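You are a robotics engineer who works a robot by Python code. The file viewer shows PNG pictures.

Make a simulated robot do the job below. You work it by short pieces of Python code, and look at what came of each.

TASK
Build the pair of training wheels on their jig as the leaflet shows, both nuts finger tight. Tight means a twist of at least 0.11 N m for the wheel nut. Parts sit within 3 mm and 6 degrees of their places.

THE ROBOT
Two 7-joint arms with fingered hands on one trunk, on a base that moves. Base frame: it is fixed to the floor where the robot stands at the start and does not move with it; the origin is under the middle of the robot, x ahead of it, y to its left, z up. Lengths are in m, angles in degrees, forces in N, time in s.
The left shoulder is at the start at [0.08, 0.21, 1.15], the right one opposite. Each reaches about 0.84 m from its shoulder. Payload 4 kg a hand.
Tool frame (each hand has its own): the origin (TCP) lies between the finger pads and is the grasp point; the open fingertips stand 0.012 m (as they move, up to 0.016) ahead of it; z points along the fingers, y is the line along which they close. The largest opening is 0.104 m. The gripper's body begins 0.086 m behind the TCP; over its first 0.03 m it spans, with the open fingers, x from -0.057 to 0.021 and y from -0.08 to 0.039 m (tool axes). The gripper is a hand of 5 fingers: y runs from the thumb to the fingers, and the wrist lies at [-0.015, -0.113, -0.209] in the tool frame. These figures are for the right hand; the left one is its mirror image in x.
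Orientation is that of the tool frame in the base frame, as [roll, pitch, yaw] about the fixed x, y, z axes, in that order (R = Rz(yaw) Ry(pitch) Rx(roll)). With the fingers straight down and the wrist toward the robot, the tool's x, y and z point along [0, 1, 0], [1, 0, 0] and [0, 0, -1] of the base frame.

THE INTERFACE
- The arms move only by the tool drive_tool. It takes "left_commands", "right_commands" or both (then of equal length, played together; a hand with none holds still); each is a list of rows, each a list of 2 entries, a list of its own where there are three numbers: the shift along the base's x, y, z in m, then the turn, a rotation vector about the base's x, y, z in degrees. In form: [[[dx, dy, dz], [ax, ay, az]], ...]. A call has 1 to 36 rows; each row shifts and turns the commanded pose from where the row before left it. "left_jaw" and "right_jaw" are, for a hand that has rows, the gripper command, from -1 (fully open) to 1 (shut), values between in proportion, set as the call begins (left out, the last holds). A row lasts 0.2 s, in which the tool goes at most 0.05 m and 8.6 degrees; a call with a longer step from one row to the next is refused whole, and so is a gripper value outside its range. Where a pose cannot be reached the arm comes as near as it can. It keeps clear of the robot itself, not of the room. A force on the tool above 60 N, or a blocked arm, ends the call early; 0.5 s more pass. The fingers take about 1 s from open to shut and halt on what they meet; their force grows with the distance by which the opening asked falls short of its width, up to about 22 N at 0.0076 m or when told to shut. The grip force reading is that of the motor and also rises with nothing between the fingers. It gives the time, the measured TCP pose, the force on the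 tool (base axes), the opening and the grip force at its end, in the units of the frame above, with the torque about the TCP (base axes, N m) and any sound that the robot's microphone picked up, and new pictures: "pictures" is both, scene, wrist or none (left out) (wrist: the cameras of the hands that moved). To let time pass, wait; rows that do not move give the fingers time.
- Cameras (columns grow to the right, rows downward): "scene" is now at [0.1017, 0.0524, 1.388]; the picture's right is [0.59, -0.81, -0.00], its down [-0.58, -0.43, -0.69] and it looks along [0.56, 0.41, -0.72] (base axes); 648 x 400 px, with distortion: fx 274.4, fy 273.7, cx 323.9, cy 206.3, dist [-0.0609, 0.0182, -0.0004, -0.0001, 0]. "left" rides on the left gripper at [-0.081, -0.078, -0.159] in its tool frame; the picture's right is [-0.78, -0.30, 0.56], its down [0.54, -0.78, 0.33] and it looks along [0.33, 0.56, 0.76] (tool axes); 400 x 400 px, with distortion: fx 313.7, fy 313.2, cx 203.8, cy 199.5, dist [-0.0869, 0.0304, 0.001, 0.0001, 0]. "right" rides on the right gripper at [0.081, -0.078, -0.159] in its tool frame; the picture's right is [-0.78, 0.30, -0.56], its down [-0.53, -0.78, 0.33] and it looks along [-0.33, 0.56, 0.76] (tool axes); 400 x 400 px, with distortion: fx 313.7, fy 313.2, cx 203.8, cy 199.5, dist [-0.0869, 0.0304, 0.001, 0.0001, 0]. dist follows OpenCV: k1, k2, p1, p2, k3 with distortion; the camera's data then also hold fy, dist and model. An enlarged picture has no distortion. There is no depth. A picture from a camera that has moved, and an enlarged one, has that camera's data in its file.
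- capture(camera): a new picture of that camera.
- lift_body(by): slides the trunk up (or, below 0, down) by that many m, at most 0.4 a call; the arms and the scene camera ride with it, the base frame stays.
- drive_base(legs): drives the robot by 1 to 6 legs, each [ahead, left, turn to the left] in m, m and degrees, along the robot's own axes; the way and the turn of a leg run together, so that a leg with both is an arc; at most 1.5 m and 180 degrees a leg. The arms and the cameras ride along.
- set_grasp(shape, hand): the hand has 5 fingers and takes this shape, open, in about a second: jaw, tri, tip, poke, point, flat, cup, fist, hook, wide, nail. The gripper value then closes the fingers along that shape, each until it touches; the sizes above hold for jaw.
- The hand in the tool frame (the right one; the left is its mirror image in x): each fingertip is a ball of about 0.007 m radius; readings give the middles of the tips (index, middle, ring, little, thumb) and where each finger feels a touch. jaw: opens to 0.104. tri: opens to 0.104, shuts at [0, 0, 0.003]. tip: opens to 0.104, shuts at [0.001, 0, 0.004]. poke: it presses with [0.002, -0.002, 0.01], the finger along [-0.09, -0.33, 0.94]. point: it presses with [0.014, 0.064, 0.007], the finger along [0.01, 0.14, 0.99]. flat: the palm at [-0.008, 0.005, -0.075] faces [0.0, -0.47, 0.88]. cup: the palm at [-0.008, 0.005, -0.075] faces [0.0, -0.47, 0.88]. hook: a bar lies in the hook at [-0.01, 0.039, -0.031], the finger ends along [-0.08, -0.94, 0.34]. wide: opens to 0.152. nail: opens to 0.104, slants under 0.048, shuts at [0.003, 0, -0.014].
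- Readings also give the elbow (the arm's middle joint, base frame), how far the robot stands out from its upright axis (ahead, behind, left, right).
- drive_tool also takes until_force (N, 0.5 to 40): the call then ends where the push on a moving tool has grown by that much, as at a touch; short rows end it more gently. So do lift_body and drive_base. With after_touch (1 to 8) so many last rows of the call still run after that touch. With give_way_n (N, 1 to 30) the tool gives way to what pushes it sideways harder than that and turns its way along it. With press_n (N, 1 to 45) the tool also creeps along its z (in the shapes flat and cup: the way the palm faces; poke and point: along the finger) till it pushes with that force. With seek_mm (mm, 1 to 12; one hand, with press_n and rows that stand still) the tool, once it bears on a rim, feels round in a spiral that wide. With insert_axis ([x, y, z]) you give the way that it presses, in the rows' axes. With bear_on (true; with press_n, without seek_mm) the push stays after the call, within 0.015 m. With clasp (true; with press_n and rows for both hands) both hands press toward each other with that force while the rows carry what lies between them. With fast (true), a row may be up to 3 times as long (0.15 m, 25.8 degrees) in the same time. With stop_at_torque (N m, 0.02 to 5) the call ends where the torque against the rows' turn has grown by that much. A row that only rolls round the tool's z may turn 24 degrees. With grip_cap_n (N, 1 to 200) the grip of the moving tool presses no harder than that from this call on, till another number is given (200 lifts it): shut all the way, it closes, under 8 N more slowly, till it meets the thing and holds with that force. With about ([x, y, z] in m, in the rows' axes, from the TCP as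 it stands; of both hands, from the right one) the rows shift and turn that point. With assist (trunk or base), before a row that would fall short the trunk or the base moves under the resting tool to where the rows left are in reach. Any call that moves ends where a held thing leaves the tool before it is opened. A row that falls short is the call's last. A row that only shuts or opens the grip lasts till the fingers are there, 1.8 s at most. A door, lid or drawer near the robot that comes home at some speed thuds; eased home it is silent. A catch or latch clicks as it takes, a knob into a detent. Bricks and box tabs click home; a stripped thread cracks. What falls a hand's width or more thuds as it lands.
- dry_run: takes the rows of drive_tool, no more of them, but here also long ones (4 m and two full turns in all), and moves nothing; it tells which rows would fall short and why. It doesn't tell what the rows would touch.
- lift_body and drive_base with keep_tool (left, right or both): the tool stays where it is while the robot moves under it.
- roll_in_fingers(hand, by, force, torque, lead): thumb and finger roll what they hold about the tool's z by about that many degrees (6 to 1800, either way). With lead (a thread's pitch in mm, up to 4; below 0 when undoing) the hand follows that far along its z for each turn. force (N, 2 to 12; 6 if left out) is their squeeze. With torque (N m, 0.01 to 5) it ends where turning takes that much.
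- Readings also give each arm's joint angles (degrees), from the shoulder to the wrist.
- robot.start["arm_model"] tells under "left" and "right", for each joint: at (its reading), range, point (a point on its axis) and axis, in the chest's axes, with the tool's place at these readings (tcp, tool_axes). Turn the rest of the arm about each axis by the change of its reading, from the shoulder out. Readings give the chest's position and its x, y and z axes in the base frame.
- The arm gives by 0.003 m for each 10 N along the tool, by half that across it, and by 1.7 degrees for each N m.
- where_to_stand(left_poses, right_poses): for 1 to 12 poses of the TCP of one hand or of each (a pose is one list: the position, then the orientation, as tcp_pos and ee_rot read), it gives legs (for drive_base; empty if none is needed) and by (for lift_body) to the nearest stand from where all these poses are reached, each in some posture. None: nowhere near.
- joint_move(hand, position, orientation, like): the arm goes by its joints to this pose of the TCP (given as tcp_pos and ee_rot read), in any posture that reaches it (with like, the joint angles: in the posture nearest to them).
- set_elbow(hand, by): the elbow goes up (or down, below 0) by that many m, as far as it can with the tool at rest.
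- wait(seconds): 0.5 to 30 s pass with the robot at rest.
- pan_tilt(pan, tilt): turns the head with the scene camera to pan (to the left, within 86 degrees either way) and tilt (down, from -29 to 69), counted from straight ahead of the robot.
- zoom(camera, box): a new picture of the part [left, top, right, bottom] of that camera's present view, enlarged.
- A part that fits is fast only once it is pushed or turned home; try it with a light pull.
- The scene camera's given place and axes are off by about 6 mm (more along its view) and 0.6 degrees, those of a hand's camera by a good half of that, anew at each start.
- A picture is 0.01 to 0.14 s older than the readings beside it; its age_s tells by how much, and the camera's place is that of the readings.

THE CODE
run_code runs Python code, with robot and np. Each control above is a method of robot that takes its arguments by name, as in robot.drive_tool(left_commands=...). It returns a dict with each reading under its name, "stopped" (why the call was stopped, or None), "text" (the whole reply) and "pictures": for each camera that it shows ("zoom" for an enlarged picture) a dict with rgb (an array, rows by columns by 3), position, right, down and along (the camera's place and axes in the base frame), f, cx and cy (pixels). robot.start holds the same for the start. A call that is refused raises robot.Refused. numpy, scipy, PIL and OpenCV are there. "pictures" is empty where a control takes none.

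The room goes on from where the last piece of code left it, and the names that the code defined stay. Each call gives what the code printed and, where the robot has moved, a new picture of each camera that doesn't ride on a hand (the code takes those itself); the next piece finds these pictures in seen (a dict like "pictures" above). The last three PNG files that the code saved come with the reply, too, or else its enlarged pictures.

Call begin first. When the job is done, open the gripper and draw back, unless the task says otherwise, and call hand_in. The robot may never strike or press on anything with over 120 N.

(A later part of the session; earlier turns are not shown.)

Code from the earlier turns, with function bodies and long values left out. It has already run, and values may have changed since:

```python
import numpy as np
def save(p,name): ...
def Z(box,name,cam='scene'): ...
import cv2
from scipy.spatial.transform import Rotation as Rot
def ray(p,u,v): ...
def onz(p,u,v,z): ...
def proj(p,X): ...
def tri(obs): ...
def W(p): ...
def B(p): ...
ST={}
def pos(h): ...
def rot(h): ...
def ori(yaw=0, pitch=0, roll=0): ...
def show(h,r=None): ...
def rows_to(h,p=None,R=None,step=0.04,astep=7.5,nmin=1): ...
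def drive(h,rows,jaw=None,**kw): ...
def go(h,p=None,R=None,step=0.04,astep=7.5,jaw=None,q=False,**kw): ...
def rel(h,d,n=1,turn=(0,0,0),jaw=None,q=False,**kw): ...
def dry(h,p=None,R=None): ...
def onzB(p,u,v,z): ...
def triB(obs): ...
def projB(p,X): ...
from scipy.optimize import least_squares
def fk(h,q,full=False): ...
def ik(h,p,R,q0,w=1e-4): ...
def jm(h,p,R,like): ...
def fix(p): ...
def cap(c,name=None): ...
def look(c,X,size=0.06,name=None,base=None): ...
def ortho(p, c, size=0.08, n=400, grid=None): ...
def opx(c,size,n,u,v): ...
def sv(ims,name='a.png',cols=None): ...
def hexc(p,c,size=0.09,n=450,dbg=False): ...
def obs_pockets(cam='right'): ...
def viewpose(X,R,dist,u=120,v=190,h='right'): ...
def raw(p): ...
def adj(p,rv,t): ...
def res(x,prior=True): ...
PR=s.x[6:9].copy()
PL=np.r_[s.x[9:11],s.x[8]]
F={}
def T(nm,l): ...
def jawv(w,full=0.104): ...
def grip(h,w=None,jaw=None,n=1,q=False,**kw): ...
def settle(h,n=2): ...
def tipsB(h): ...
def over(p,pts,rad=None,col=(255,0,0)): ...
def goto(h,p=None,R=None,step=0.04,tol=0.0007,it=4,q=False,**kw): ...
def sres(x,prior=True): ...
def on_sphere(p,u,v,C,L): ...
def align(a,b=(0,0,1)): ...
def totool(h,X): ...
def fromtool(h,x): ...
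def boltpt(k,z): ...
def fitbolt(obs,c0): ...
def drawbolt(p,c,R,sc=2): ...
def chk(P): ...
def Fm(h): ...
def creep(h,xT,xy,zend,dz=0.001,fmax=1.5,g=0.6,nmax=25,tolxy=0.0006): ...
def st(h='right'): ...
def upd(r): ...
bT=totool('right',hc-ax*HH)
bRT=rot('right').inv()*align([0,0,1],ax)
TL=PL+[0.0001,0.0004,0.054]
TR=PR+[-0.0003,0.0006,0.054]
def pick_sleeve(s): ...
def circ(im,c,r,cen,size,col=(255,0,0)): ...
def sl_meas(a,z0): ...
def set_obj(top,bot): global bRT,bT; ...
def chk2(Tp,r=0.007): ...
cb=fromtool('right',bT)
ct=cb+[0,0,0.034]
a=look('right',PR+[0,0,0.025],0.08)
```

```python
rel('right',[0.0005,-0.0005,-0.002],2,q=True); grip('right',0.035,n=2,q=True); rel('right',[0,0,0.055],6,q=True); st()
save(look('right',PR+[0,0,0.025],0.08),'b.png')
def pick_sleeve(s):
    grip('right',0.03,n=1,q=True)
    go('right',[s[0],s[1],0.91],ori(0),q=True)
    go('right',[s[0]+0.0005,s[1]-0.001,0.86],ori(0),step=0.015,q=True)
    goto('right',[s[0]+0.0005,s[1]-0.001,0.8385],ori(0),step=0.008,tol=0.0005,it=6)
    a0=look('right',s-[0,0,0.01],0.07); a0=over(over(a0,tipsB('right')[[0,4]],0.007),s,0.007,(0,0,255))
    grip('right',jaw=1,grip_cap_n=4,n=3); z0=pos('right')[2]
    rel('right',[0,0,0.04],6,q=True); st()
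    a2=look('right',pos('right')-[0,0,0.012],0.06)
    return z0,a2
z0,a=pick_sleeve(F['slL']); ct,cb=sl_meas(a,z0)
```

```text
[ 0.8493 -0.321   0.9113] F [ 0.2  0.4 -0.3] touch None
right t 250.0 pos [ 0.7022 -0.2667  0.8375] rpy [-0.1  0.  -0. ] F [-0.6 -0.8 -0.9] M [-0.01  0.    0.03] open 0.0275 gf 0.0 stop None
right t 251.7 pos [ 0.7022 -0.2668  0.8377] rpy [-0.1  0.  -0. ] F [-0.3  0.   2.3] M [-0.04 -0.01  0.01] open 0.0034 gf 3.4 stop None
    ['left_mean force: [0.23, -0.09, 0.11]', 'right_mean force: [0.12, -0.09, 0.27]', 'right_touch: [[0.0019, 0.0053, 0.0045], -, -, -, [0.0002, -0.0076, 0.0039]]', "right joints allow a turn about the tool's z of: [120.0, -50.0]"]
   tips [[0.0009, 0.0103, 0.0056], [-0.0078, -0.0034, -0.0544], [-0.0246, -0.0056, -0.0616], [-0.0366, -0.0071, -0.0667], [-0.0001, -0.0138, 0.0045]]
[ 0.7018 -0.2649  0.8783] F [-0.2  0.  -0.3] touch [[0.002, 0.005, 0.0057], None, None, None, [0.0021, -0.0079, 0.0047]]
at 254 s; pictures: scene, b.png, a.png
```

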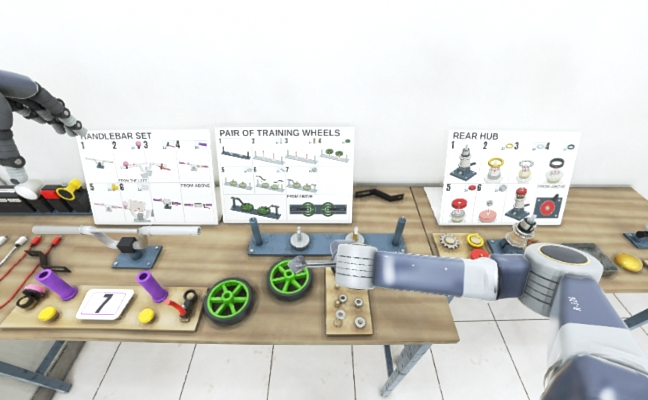

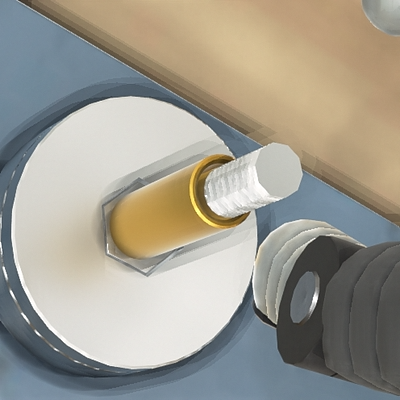

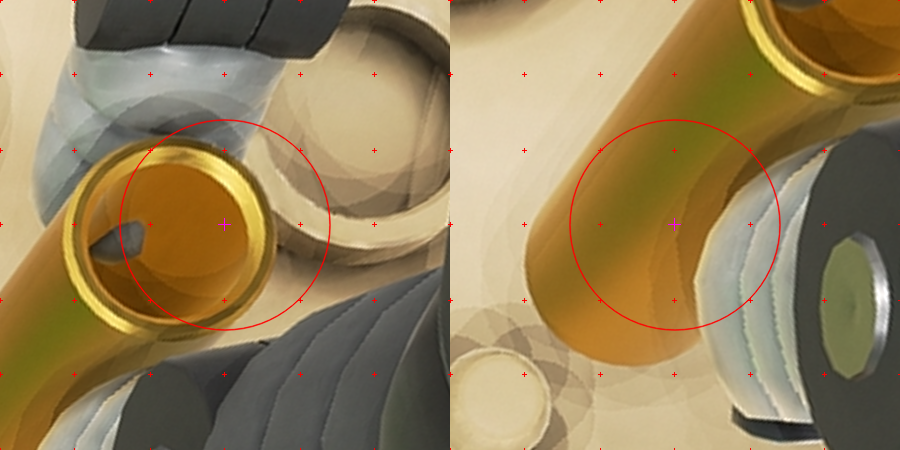

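```python
r=upd(robot.wait(seconds=2)); show('right',r)
a=look('right',pos('right')-[0,0,0.012],0.06); ct,cb=sl_meas(a,z0)
Z([200,225,380,336],'b.png'); cap('right','c.png')
```

```text
right t 255.8 pos [ 0.7017 -0.2649  0.8782] rpy [ 0.2 -0.1 -0.1] F [-0.5  0.3 -0.8] M [-0.02  0.01 -0.03] open 0.0025 gf 3.9 stop None
    ['left_mean force: [-0.1, -0.02, 0.04]', 'right_mean force: [0.04, 0.09, -0.13]', 'right_touch: [[0.0021, 0.0048, 0.0053], -, -, -, [0.0023, -0.008, 0.004]]']
at 256 s; pictures: scene, a.png, b.png, c.png
```

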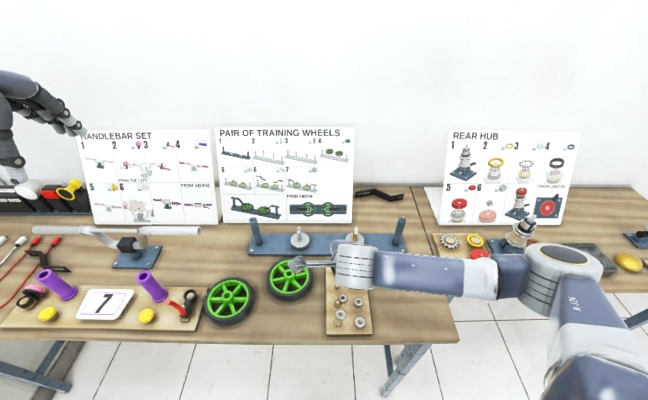

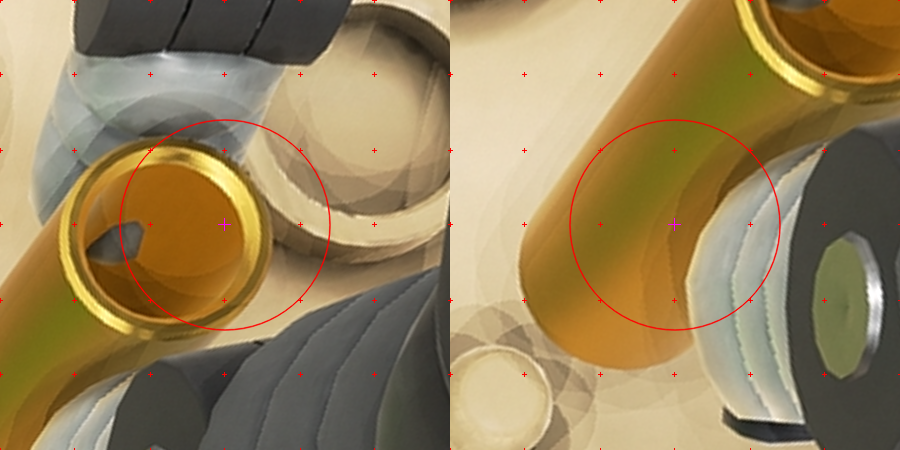

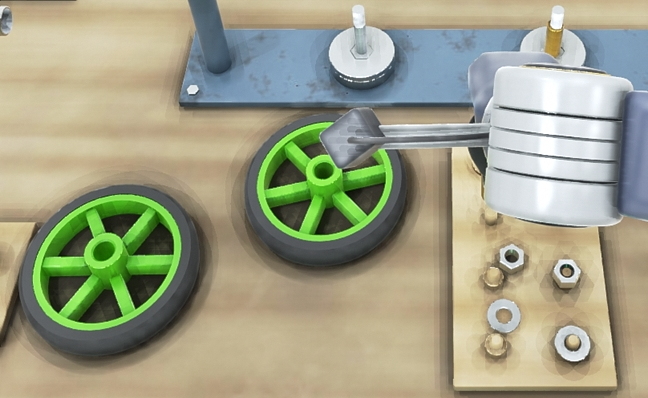

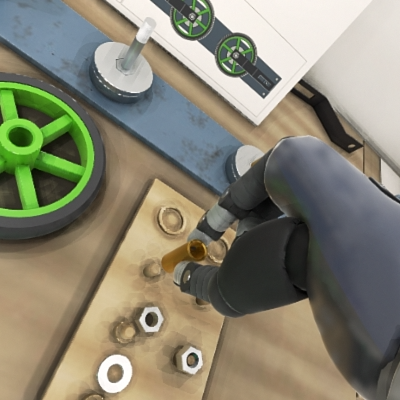

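```python
rel('right',[0.0015,-0.0019,-0.012],2,q=True)
r=rel('right',[0,0,-0.027],9,until_force=2.5); 
a=look('right',F['slL']-[0,0,0.015],0.08); sv([a])
```

```text
right t 258.8 pos [ 0.7032 -0.2663  0.8385] rpy [ 0.2  0.  -0.1] F [-0.7 -0.6 -0.4] M [0.02 0.01 0.02] open 0.0043 gf 3.8 stop None
    ['right_touch: [[0.0019, 0.0066, 0.006], -, -, -, [0.0021, -0.0078, 0.0027]]', "right joints allow a turn about the tool's z of: [120.0, -50.0]"]
at 259 s; pictures: scene, a.png
```

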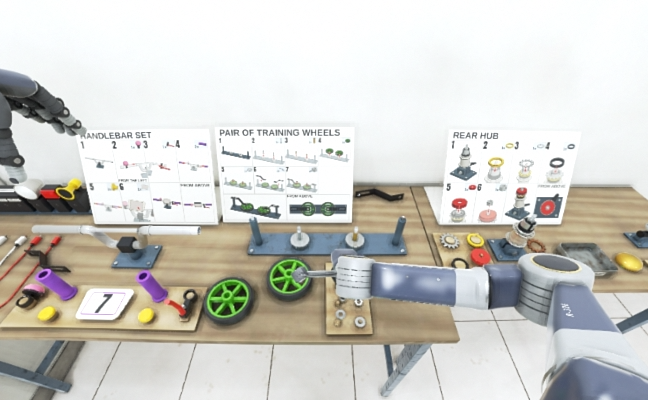

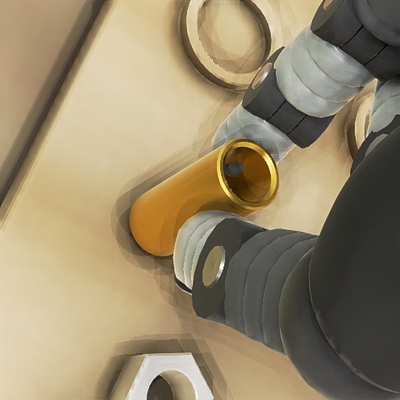

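```python
def fine(h,p,tol=(0.001,0.0004,0.001),n=14,g=0.5,xT=None):
    p=np.array(p,float); tol=np.array(tol)
    for i in range(n):
        settle(h); c=pos(h) if xT is None else fromtool(h,xT); e=p-c
        if (np.abs(e)<=tol).all(): print('fine ok',i,c); return True
        rel(h,e*(g if np.abs(e).max()<0.003 else 0.8),1,q=True)
    print('fine NOT ok',c); return False
grip('right',0.03,n=2,q=True); settle('right')
a=look('right',F['slL'],0.05); s=F['slL']
ok=fine('right',[s[0]+0.0005,s[1]-0.0003,0.8385])
a=look('right',F['slL'],0.06); sv([circ(ortho(a,s,0.03,450,0.005),s,0.007,s,0.03),over(a,tipsB('right')[[0,4]],0.007)]); print(tipsB('right')[[0,4]])
```

```text
fine ok 6 [ 0.7019 -0.2632  0.8379]
[[ 0.7245 -0.2631  0.834 ]
 [ 0.6795 -0.2624  0.8342]]
at 267 s; pictures: scene, a.png
```

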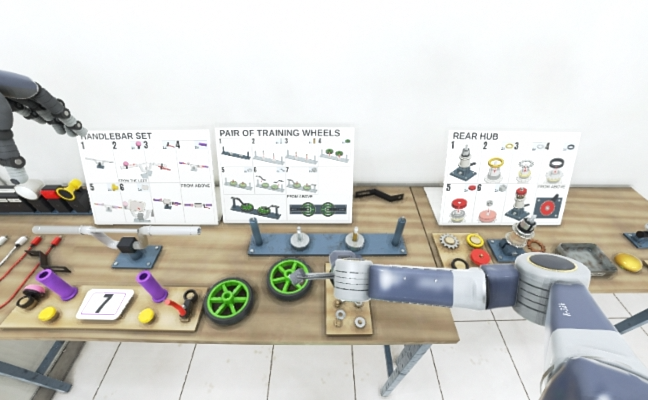

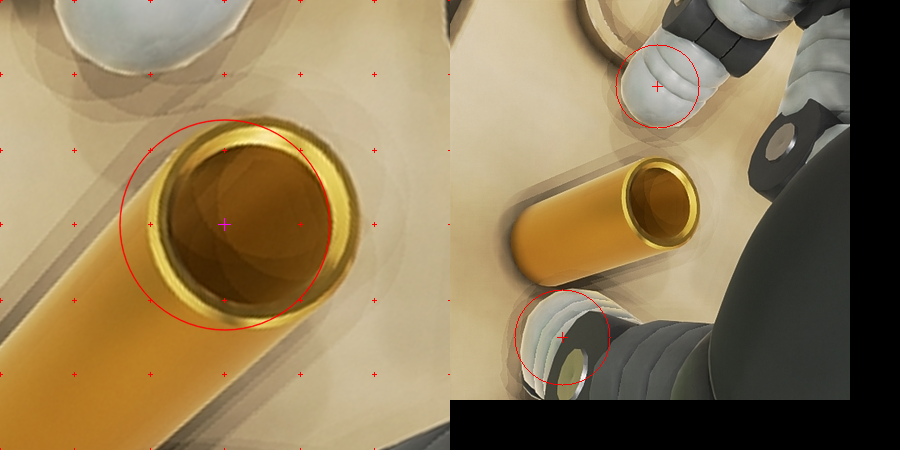

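```python
ok=fine('right',[0.7015,-0.2654,0.8385],tol=(0.0012,0.0004,0.0012))
grip('right',jaw=1,grip_cap_n=4,n=3); z0=pos('right')[2]
rel('right',[0,0,0.04],6,q=True); st(); show('right')
a=look('right',pos('right')-[0,0,0.012],0.06); ct,cb=sl_meas(a,z0)
```

```text
fine ok 4 [ 0.7014 -0.2651  0.8381]
right t 273.1 pos [ 0.7015 -0.2649  0.8383] rpy [ 0.3  0.  -0.1] F [ 0.9 -0.1  0. ] M [ 0.01 -0.05  0.01] open 0.0052 gf 4.1 stop None
    ['left_mean force: [0.18, -0.05, 0.05]', 'right_mean force: [0.0, -0.05, 0.28]', 'right_touch: [[-0.0003, 0.0053, 0.0053], -, -, -, [-0.0002, -0.0095, 0.0029]]', "right joints allow a turn about the tool's z of: [120.0, -50.0]"]
   tips [[0.001, 0.0099, 0.0046], [-0.0091, -0.0047, -0.0519], [-0.0244, -0.0067, -0.061], [-0.0367, -0.0086, -0.0669], [0.0002, -0.0151, 0.0026]]
[ 0.701  -0.2655  0.8786] F [-0.2 -0.   0.1] touch [[0.0002, 0.0051, 0.0052], None, None, None, [0.0003, -0.0085, 0.0043]]
right t 275.2 pos [ 0.701  -0.2655  0.8786] rpy [ 0.3  0.  -0.1] F [-0.3 -0.4  0.9] M [ 0.03 -0.03 -0.01] open 0.0052 gf 4.2 stop None
at 275 s; pictures: scene, a.png
```

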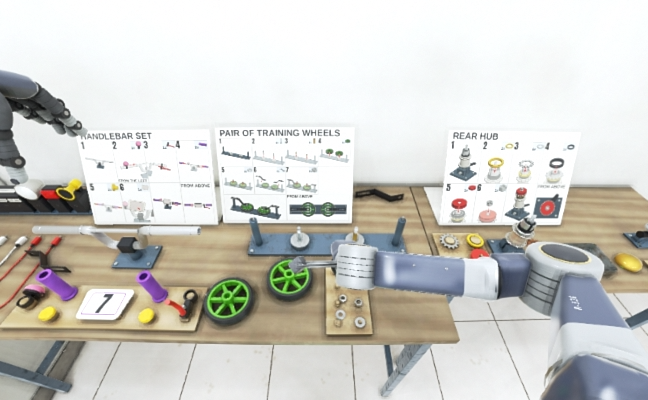

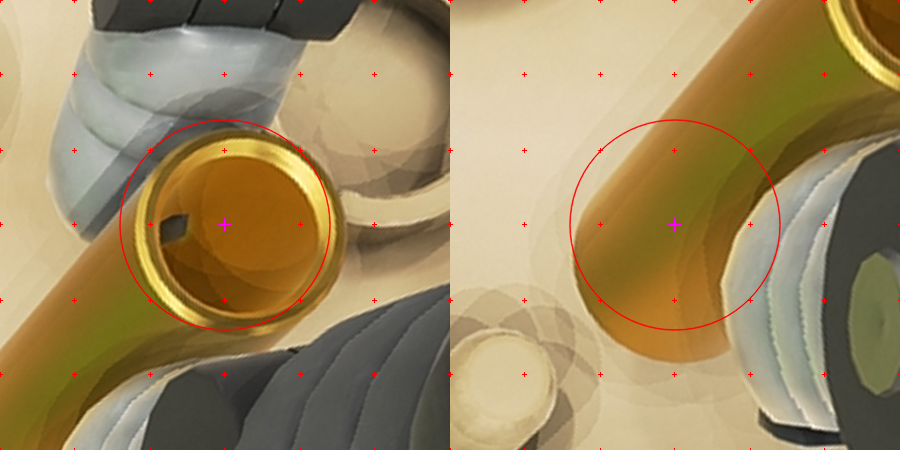

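```python
set_obj(opx(ct,0.03,450,240,233),opx(cb,0.03,450,229,257))
Rn=bRT.inv()
go('right',pos('right')+[0,0,0.06],q=True)
go('right',TL+[0,0,0.02]-Rn.apply(bT),Rn,step=0.025,q=True)
go('right',TL+[0,0,0.004]-Rn.apply(bT),Rn,step=0.005,q=True)
fine('right',TL+[0,0,0.0025],tol=(0.0005,0.0005,0.001),xT=bT,n=8)
a,b=chk2(TL); show('right')
```

```text
fine ok 2 [ 0.8501 -0.1585  0.8839]
model bottom [ 0.8501 -0.1585  0.8839] target [ 0.8503 -0.1583  0.8814]
right t 281.8 pos [ 0.8508 -0.1576  0.9118] rpy [-1.  -2.9  0.1] F [-0.3  0.   0.1] M [0.01 0.   0.02] open 0.006 gf 4.3 stop None
at 282 s; pictures: scene, a.png
```

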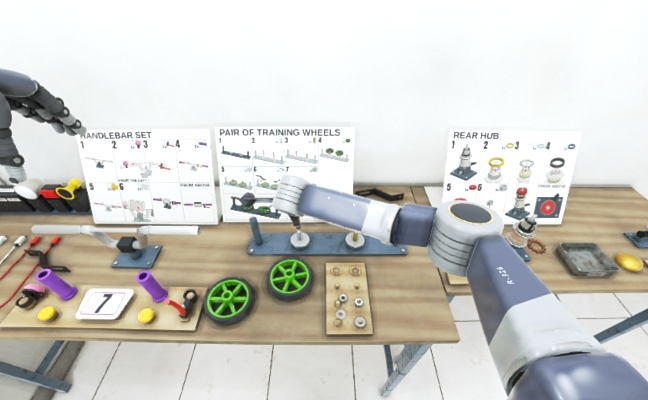

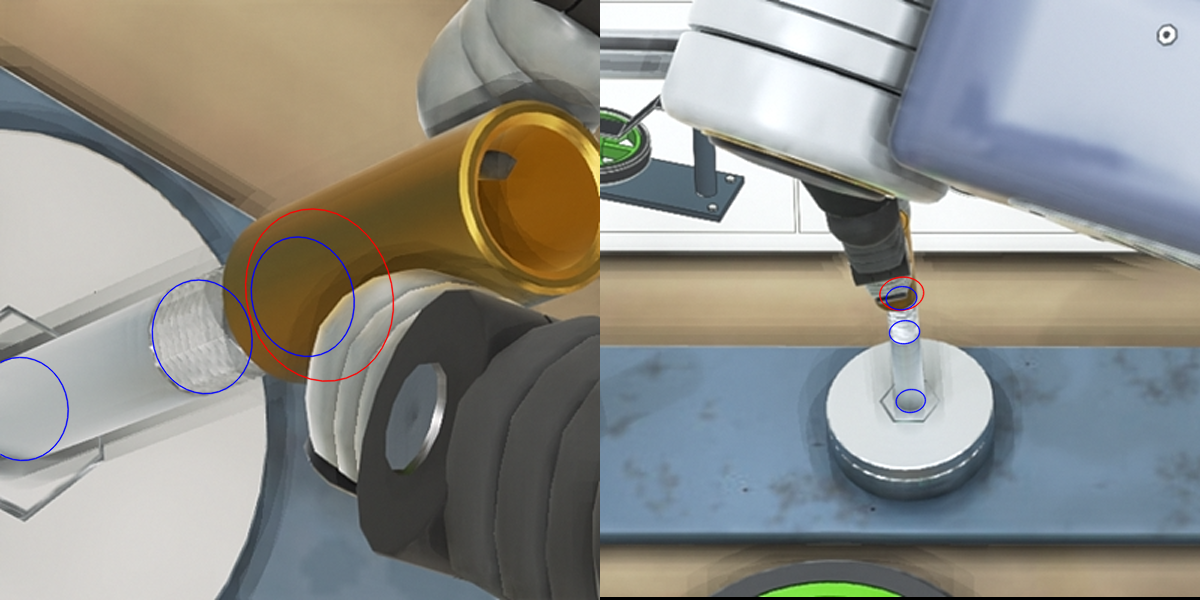

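```python
a=look('right',pos('right')-[0,0,0.012],0.06)
cb=fromtool('right',bT); ct=cb+[0,0,0.034]
sv([circ(ortho(a,c,0.03,450,0.005),c,0.007,c,0.03) for c in (ct,cb)]); print(ST['right_touch'],ST['right_fingertips'])
```

```text
[[-0.0001, 0.0045, 0.0033], None, None, None, [0.0014, -0.0089, 0.0029]] [[0.0011, 0.0089, 0.0043], [-0.0093, -0.0043, -0.0543], [-0.0251, -0.0059, -0.0623], [-0.0367, -0.0073, -0.0682], [-0.0005, -0.0154, 0.0034]]
at 282 s; pictures: a.png
```

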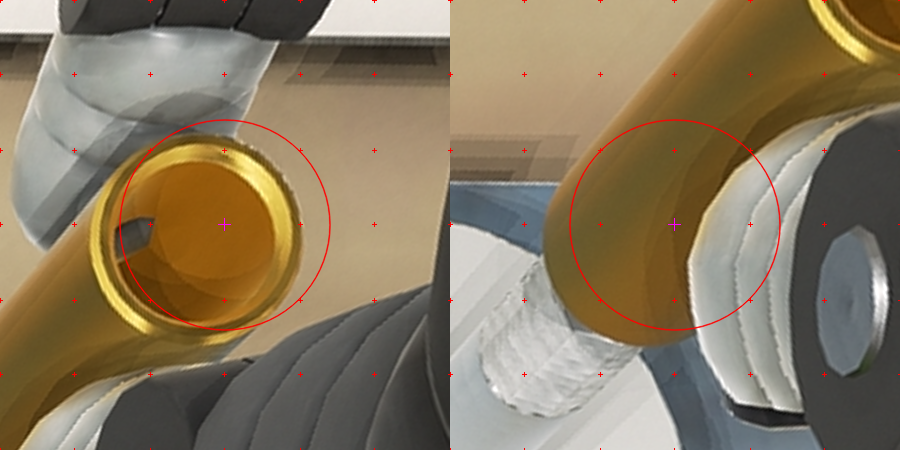

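```python
set_obj(opx(ct,0.03,450,195,238),opx(cb,0.03,450,199,241))
fine('right',TL+[0,0,0.0015],tol=(0.0006,0.0006,0.001),xT=bT,n=6)
creep('right',bT,TL[:2],TL[2]-0.005,dz=0.0015,fmax=1.0,nmax=10,g=0.3,tolxy=0.0008)
a,b=chk2(TL); show('right')
```

```text
fine ok 4 [ 0.8504 -0.1583  0.8823]
0 [ 0.8504 -0.1583  0.8823] [0. 0. 0.]
1 [ 0.8494 -0.1588  0.8818] [ 0.3 -0.5  0.2]
2 [ 0.8513 -0.1592  0.8804] [ 0.1 -0.3 -0.1]
3 [ 0.8506 -0.1588  0.879 ] [ 0.2 -0.5 -0.1]
4 [ 0.85   -0.1584  0.8767] [-0.1 -0.4  0.2]
5 [ 0.8504 -0.158   0.876 ] [ 0.2 -0.4  0.1]
model bottom [ 0.8504 -0.158   0.876 ] target [ 0.8503 -0.1583  0.8814]
right t 292.3 pos [ 0.8523 -0.1587  0.9039] rpy [-1.  -2.9  0.1] F [-0.5 -0.3  0.4] M [-0.01 -0.   -0.02] open 0.005 gf 4.6 stop None
at 292 s; pictures: scene, a.png
```

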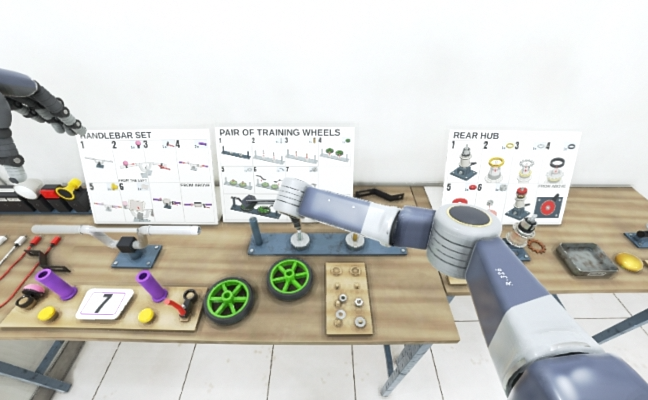

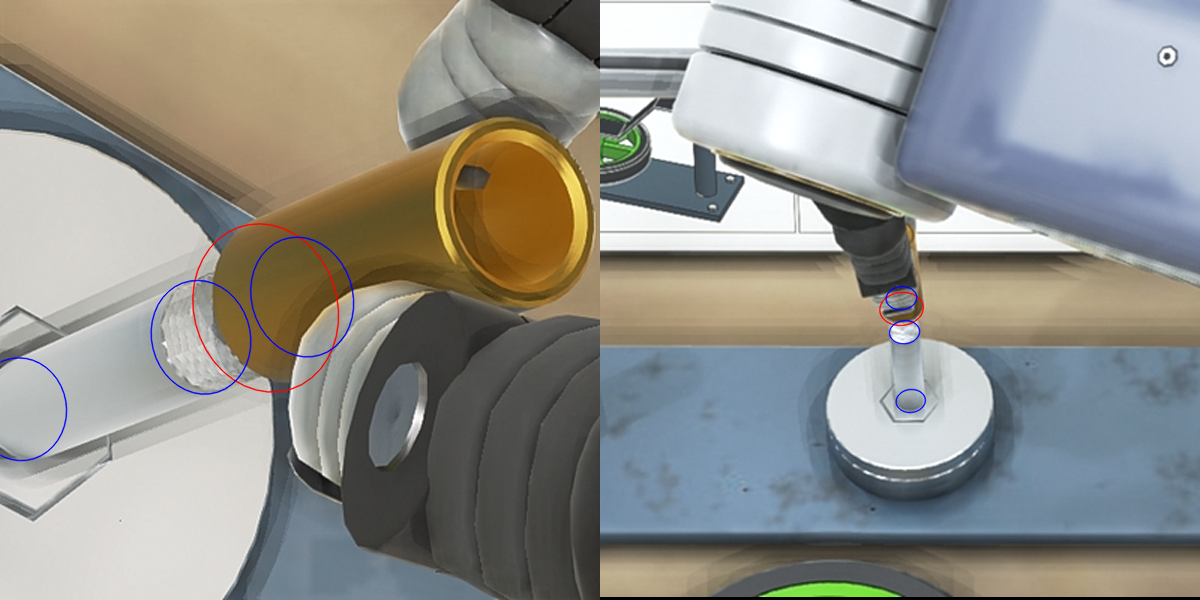

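```python
r=rel('right',[-0.0007,0.0005,-0.012],6,until_force=2.5); st(); a0=look('right',PL+[0,0,0.04],0.08)
if not r['stopped']:
    r=rel('right',[0,0,-0.034],12,until_force=3); st(); print(fromtool('right',bT))
a=look('right',PL+[0,0,0.025],0.08); sv([a0,a])
```

```text
right t 294.0 pos [ 0.8517 -0.1595  0.8914] rpy [-1.  -2.8 -0.5] F [-0.7  0.9 -0.2] M [0.   0.01 0.  ] open 0.005 gf 4.0 stop None
    ['right_touch: [[-0.0002, 0.0051, 0.0052], -, -, -, [0.001, -0.0087, 0.0033]]', "right joints allow a turn about the tool's z of: [50.0, -90.0]"]
[ 0.8515 -0.1595  0.8914] F [ 0.4 -0.  -0.2] touch [[-0.0005, 0.005, 0.0051], None, None, None, [0.0005, -0.0085, 0.0039]]
right t 297.6 pos [ 0.8516 -0.1607  0.8573] rpy [-1.  -2.8 -0.5] F [-0.1 -0.2 -0.5] M [0.04 0.03 0.  ] open 0.005 gf 4.3 stop None
    ['right_touch: [[0.0001, 0.0045, 0.004], -, -, -, [0.0006, -0.0085, 0.0044]]', "right joints allow a turn about the tool's z of: [50.0, -90.0]"]
[ 0.8517 -0.1608  0.8575] F [ 0.2  0.  -0.3] touch [[-0.0004, 0.0053, 0.0037], None, None, None, [0.0015, -0.0091, 0.004]]
[ 0.8498 -0.16    0.8296]
at 298 s; pictures: scene, a.png
```

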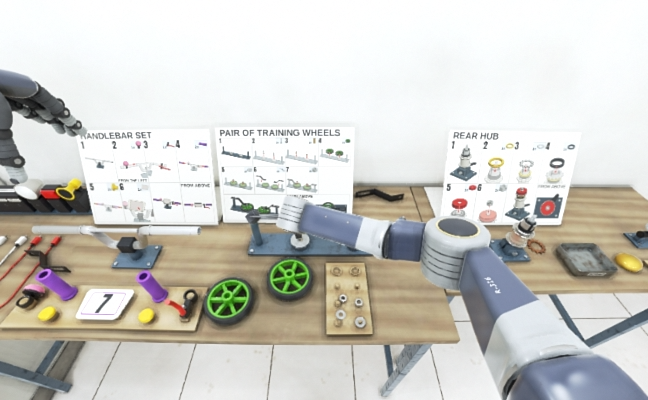

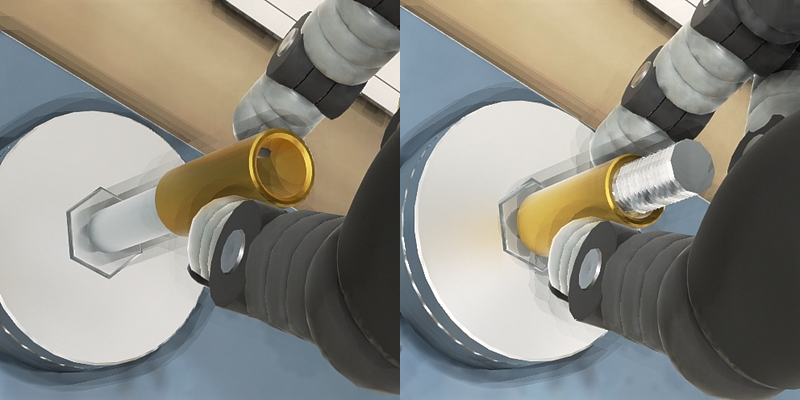

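```python
rel('right',[0.0,0.001,-0.001],1,q=True); grip('right',0.035,n=2,q=True); rel('right',[0,0,0.06],6,q=True); st()
S7=cap('scene'); wR=onzB(S7,289,273,0.835); wL=onzB(S7,228,297,0.835); print(wR,wL)
WV=[]
for R,u,v in [(ori(0),120,200),(ori(60),120,200)]:
    p=viewpose(wR,R,0.33,u,v); p[2]=max(p[2],0.95); go('right',p,R); settle('right')
    b0=cap('right'); WV.append([b0,look('right',wR,0.15,base=b0),look('right',wR,0.05,base=b0)])
sv(sum(WV,[]),'a.png',3); save(look('scene',wL,0.14),'b.png')
```

```text
[ 0.852  -0.158   0.9179] F [-0.1 -0.2 -0.3] touch None
[ 0.7327 -0.135   0.835 ] [0.6638 0.013  0.835 ]
right t 304.1 pos [ 0.6552 -0.1736  0.9646] rpy [0.2 0.1 0.2] F [-0.4 -0.   0. ] M [-0.01  0.    0.02] open 0.0353 gf 0.0 stop None
    ["right joints allow a turn about the tool's z of: [100.0, -230.0]"]
right t 306.6 pos [ 0.7331 -0.2241  0.9656] rpy [ 0.2 -0.1 59.6] F [ 0.5  0.3 -0.5] M [ 0.03 -0.04  0.  ] open 0.0353 gf 0.0 stop None
    ["right joints allow a turn about the tool's z of: [190.0, -120.0]"]
at 307 s; pictures: scene, a.png, b.png
```

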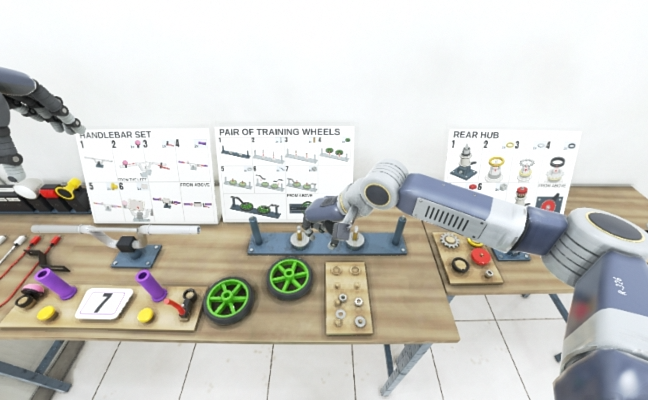

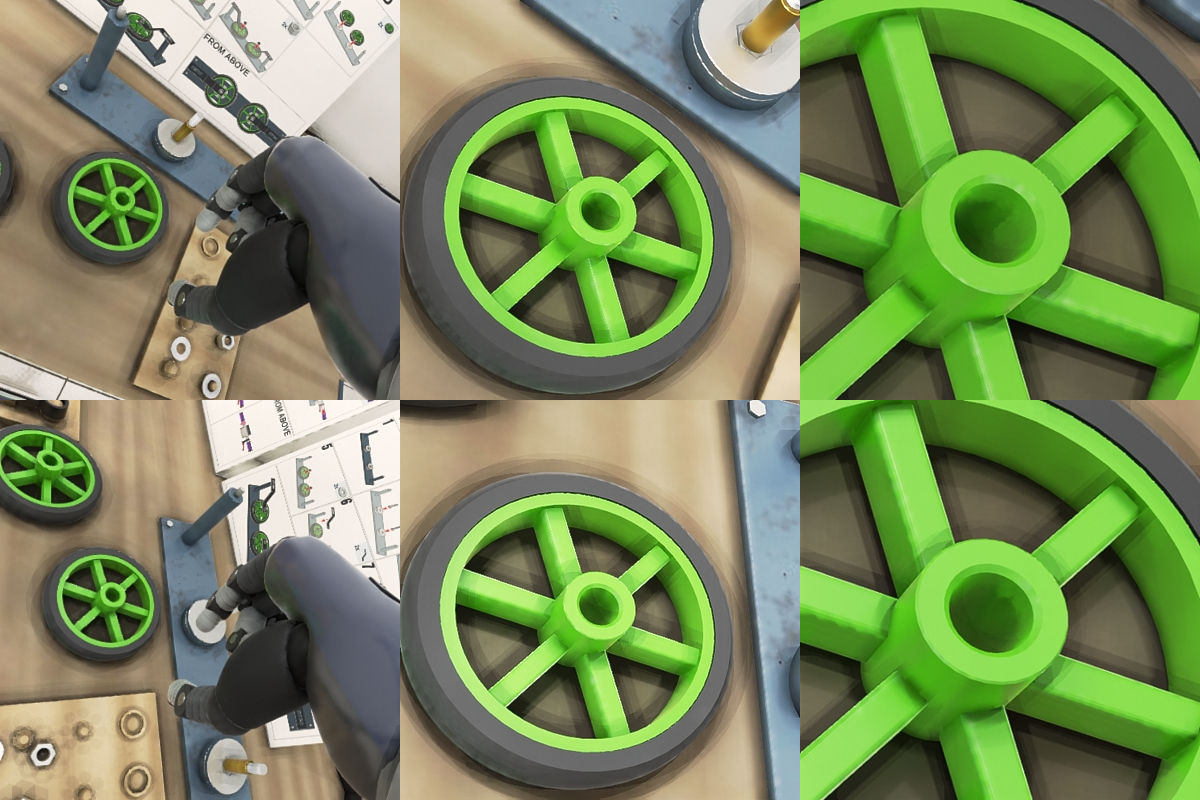

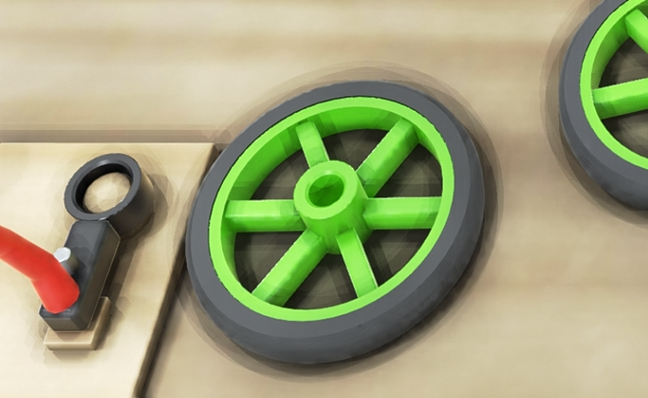

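```python
hubR=T('hubR',[(WV[0][2],196,220),(WV[1][2],191,210)])
SWL=look('scene',wL,0.14); SWR=look('scene',hubR,0.14)
ims=[]
for z,size in ((hubR[2],0.04),(hubR[2]-0.008,0.14),(hubR[2]-0.012,0.14)):
    c=np.r_[hubR[:2],z]
    ims+=[ortho(WV[k][1 if size>0.05 else 2],c,size,420,0.005 if size<0.05 else 0.01) for k in (0,1)]
sv([ims[0],ims[2],ims[4],ims[1],ims[3],ims[5]],'a.png',3)
print(onzB(SWL,326,187,hubR[2]))
```

```text
hubR [ 0.7311 -0.1362  0.832 ] [0.0005, 0.0005]
[0.6695 0.0173 0.832 ]
at 307 s; pictures: a.png
```

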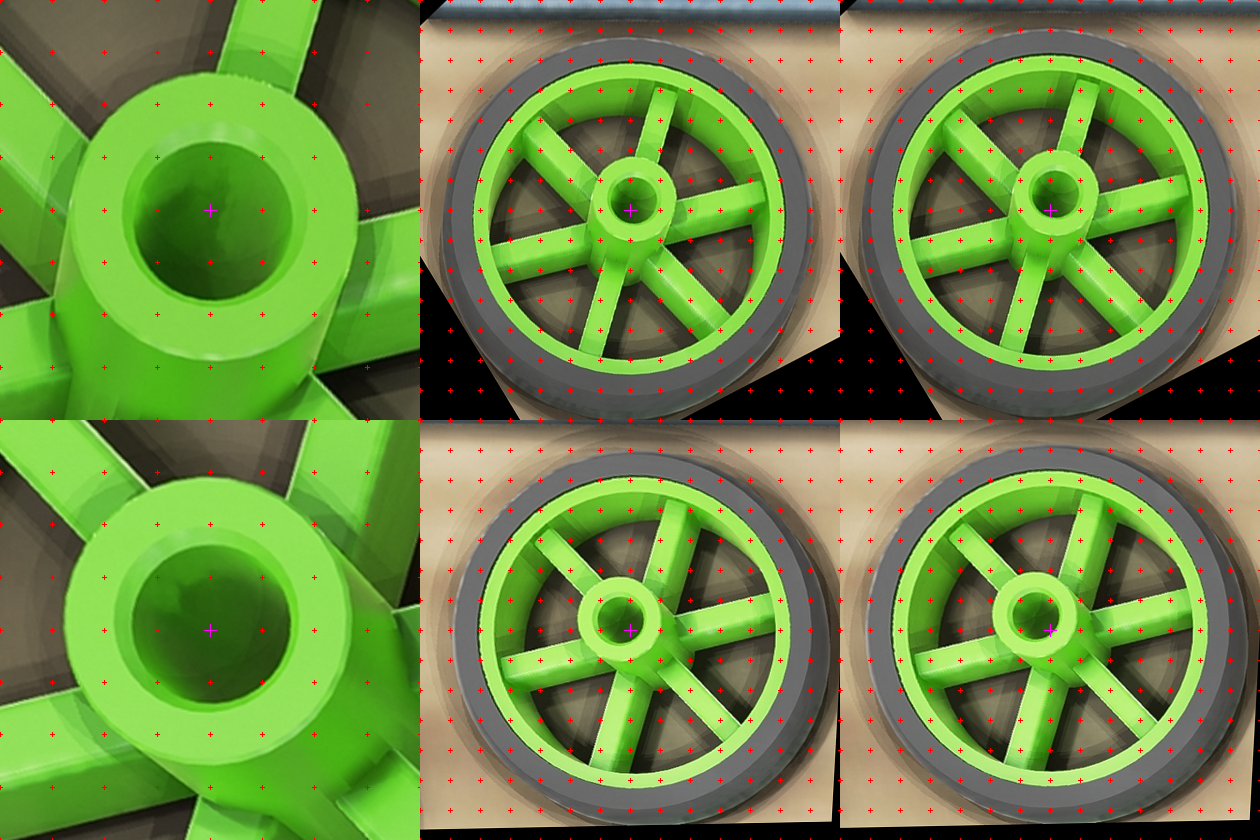

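```python
go('right',[hubR[0],hubR[1],0.93],ori(13),q=True)
upd(robot.set_grasp(shape='tri',hand='right')); grip('right',0.046,n=2,q=True)
go('right',[hubR[0],hubR[1],0.85],ori(13),step=0.02,q=True)
fine('right',[hubR[0],hubR[1],0.840],tol=(0.001,0.0007,0.002),n=6)
r=rel('right',[0,0,-0.012],8,until_force=2); st(); print(tipsB('right'))
a=look('right',hubR,0.09); sv([over(a,tipsB('right')[[0,1,4]],0.007),look('scene',hubR,0.08)])
```

```text
fine ok 2 [ 0.7305 -0.1359  0.8406]
right t 318.6 pos [ 0.7311 -0.1376  0.8305] rpy [ 0.1  0.  12.8] F [0.2 0.4 1.4] M [-0.01 -0.04  0.03] open 0.045 gf 0.0 stop stopped in row 8 (right hand): the force on the tool changed by as much as was asked; the commanded pose now lies on the row's line, as far along as the tool got
    ['right_touch: [-, [-0.0127, 0.0284, 0.0115], -, -, -]', "right joints allow a turn about the tool's z of: [90.0, -40.0]", "stopped in row 8 (right hand): the force on the tool changed by as much as was asked; the commanded pose now lies on the row's line, as far along as the tool got"]
[ 0.7309 -0.1376  0.8303] F [0.1 0.1 1.5] touch [None, [-0.0116, 0.0294, 0.0117], None, None, None]
[[ 0.7578 -0.122   0.826 ]
 [ 0.7623 -0.1397  0.826 ]
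 [ 0.7297 -0.1638  0.885 ]
 [ 0.7313 -0.1747  0.8921]
 [ 0.7008 -0.1446  0.8268]]
at 319 s; pictures: scene, a.png
```

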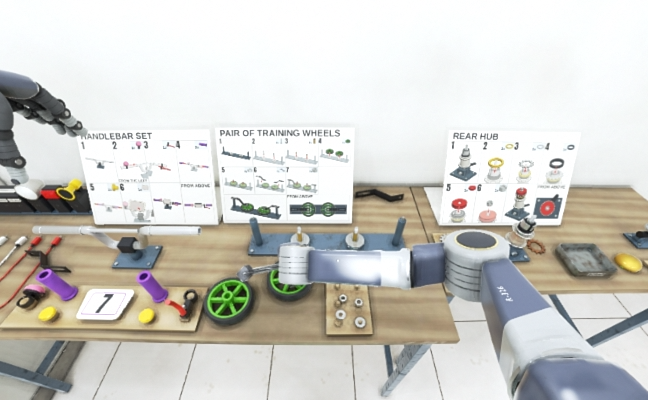

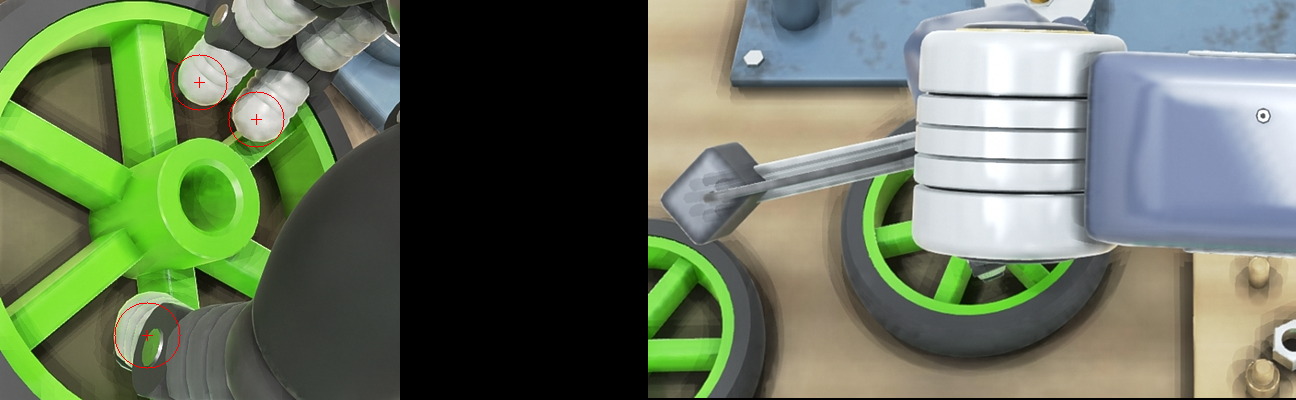

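```python
rel('right',[0,0.001,0.0007],1,q=True); st()
grip('right',jaw=1,grip_cap_n=12,n=3); z0=pos('right')[2]
rel('right',[0,0,0.02],5,q=True); st(); show('right'); print(ST['right_fingertips'])
c=pos('right').copy(); c[2]=0.832+c[2]-z0
a=look('right',c,0.15); a2=look('right',c,0.05); b=look('scene',c,0.12)
sv([a,circ(ortho(a2,c,0.04,400,0.005),c,0.01375,c,0.04),b])
```

```text
[ 0.7315 -0.1358  0.831 ] F [ 0.  -0.3 -0.1] touch None
right t 323.0 pos [ 0.7315 -0.1357  0.831 ] rpy [ 0.1  0.1 12.8] F [-1.   0.6  0.4] M [ 0.    0.   -0.01] open 0.0181 gf 11.4 stop None
    ['left_mean force: [-0.11, 0.19, 0.05]', 'right_mean force: [0.0, 0.08, -0.04]', 'right_touch: [[0.0071, 0.0112, 0.0038], [-0.0053, 0.0117, 0.0044], -, -, [-0.0011, -0.0123, 0.0033]]', "right joints allow a turn about the tool's z of: [90.0, -40.0]"]
   tips [[0.0085, 0.0164, 0.0037], [-0.0092, 0.0165, 0.0038], [-0.0252, -0.0057, -0.0653], [-0.0372, -0.0058, -0.0701], [-0.0003, -0.0186, 0.0035]]
[ 0.7298 -0.135   0.8507] F [-0.1  0.2 -1.1] touch [[0.0079, 0.0111, 0.0037], [-0.0062, 0.0125, 0.0037], None, None, [-0.0011, -0.0142, 0.0034]]
right t 324.8 pos [ 0.7298 -0.135   0.8507] rpy [ 0.1  0.1 12.8] F [ 0.  -0.7 -0.7] M [-0.02 -0.01  0.01] open 0.0182 gf 12.0 stop None
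[[0.0085, 0.0164, 0.0037], [-0.0092, 0.0165, 0.0038], [-0.0249, -0.0039, -0.0648], [-0.0372, -0.0058, -0.0701], [0.0004, -0.0189, 0.003]]
at 325 s; pictures: scene, a.png
```

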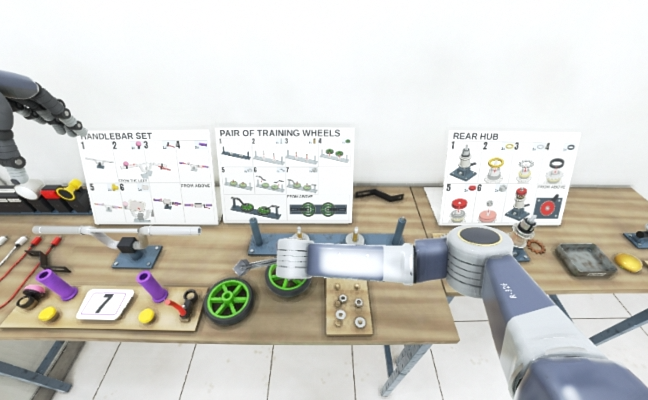

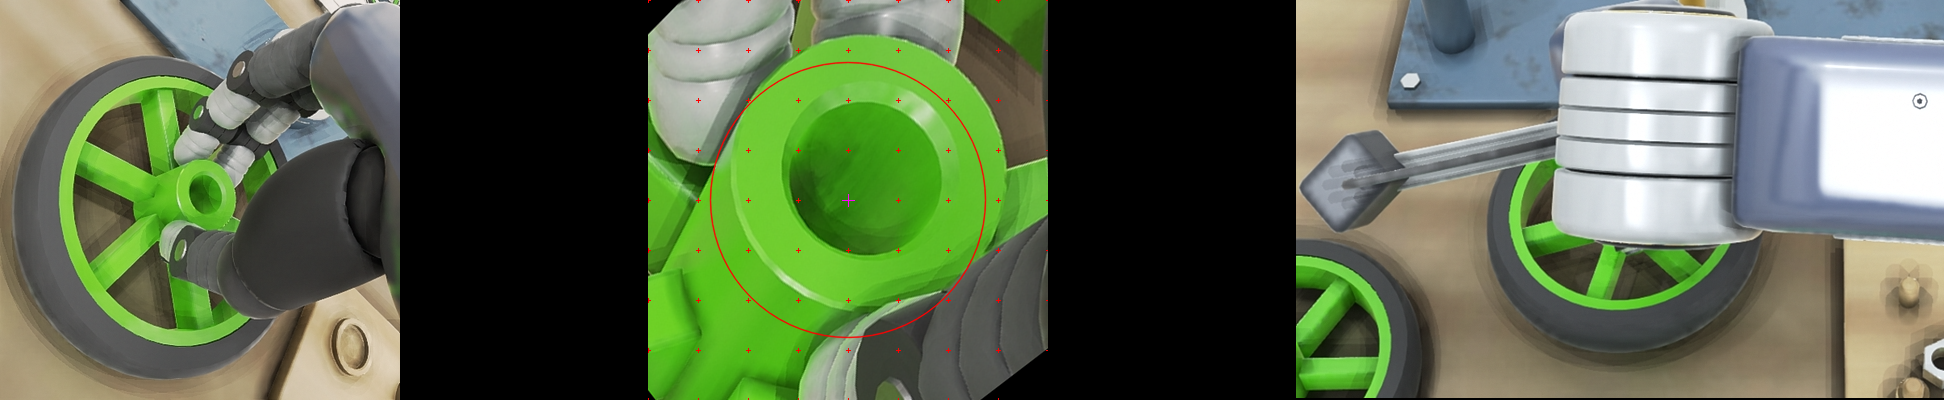

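```python
def greenedge(p):
    im=np.asarray(p['rgb']).astype(float); g=im[...,1]-0.5*(im[...,0]+im[...,2]); return cv2.GaussianBlur(g,(0,0),0.7),im
from scipy.ndimage import map_coordinates
def rimpts(p,c,R,rad=0.052,dz=-0.010,w=0.006):
    g,im=greenedge(p); out=[]; H,Wd=g.shape
    for t in np.linspace(0,2*np.pi,90,endpoint=False):
        rs=rad+np.linspace(-w,w,61); X=c+R.apply(np.stack([rs*np.cos(t),rs*np.sin(t),rs*0+dz],1)); uv=projB(p,X)
        if uv.min()<1 or uv[:,0].max()>Wd-2 or uv[:,1].max()>H-2: continue
        v=map_coordinates(g,[uv[:,1],uv[:,0]],order=1); br=map_coordinates(im[...,1],[uv[:,1],uv[:,0]],order=1)
        k=np.where((v[:-1]>45)&(v[1:]<=45))[0]
        if len(k)==0: continue
        k=k[-1]
        if k>52 or k<6 or br[k+6]>135 or v[k+6]>25: continue
        out.append(uv[k]+(uv[k+1]-uv[k])*(v[k]-45)/(v[k]-v[k+1]))
    return np.array(out)
def circres(p,pts,c,R,rad,dz):
    n=R.apply([0,0,1]); cc=c+n*dz; out=[]
    for u,v in pts:
        o,d=ray(p,u,v); o=B(o); d=B(d); X=o+d*((cc-o)@n)/(d@n); out.append(np.linalg.norm(X-cc)-rad)
    return np.array(out)
I=Rot.identity()
# reference: wheel on the table
ref=[(p,rimpts(p,hubR,I)) for p in (WV[0][1],WV[1][1],SWR)]
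s=least_squares(lambda x:np.concatenate([circres(p,q,np.r_[x[:2],hubR[2]],I,x[2],x[3]) for p,q in ref])*1000,[*hubR[:2],0.052,-0.01],loss='soft_l1',f_scale=0.3,x_scale=0.001); print(s.x,np.std(s.fun)); RR,RZ=s.x[2:]
def fitwheel(pics,c0,hub=None):
    c=np.array(c0); R=I
    for it in range(2):
        ds=[(p,rimpts(p,c,R,RR,RZ,0.007 if it==0 else 0.004)) for p in pics]
        def f(x):
            Rr=Rot.from_rotvec([x[3],x[4],0]); o=[circres(p,q,x[:3],Rr,RR,RZ) for p,q in ds if len(q)]
            if hub is not None:
                oo,d=ray(*hub); e=W(x[:3])-oo; o.append(3*(e-d*(e@d)))
            return np.concatenate(o)*1000
        s=least_squares(f,np.r_[c,0,0],loss='soft_l1',f_scale=0.3,x_scale=[.001]*3+[.02]*2); c=s.x[:3]; R=Rot.from_rotvec([*s.x[3:],0])
    print([len(q) for p,q in ds],'hubtop',c,'tilt',np.degrees(s.x[3:]),'rms',np.std(s.fun)); return c,R
uv=projB(a2,opx(c,0.04,400,222,169))[0]
wc,wRot=fitwheel([a,b],c,(a2,*uv)); wc2,_=fitwheel([a,b],c); print(pos('right'))
```

```text
[ 0.7315 -0.136   0.0526 -0.0121] 0.7790911820116594
[59, 45] hubtop [ 0.7306 -0.1352  0.8558] tilt [0.9607 1.9673] rms 0.39814022019100725
[59, 45] hubtop [ 0.7307 -0.1351  0.8558] tilt [0.8638 1.968 ] rms 0.36543860546597723
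[ 0.7298 -0.135   0.8507]
at 325 s; pictures: none, as the robot has not moved
```

```python
def set_wheel(c,R):
    global bT,bRT
    bT=totool('right',c-R.apply([0,0,0.033])); bRT=rot('right').inv()*R
set_wheel(wc,wRot); Rn=bRT.inv()
go('right',pos('right')+[0,0,0.085],Rn,step=0.02,q=True)
go('right',TR+[0,0,0.025]-Rn.apply(bT),Rn,step=0.025,q=True)
go('right',TR+[0,0,0.006]-Rn.apply(bT),Rn,step=0.008,q=True); st()
def wheel_meas(Tp):
    c=fromtool('right',bT)+[0,0,0.033]
    a=look('right',c,0.15); b=look('scene',c,0.12); wc,wRot=fitwheel([a,b],c); print('model',c)
    sv([over(a,[Tp,wc]),over(b,[Tp,wc])]); return wc,wRot
wc,wRot=wheel_meas(TR)
```

```text
[ 0.8493 -0.3225  0.9119] F [-0.1  0.  -1.4] touch [[0.007, 0.0111, 0.0041], [-0.0057, 0.0121, 0.0041], None, None, [-0.0024, -0.0129, 0.0033]]
[60, 74] hubtop [ 0.8507 -0.3227  0.9159] tilt [ 1.4323 -0.2582] rms 0.400063401410056
model [ 0.8498 -0.3226  0.917 ]
at 331 s; pictures: scene, a.png
```

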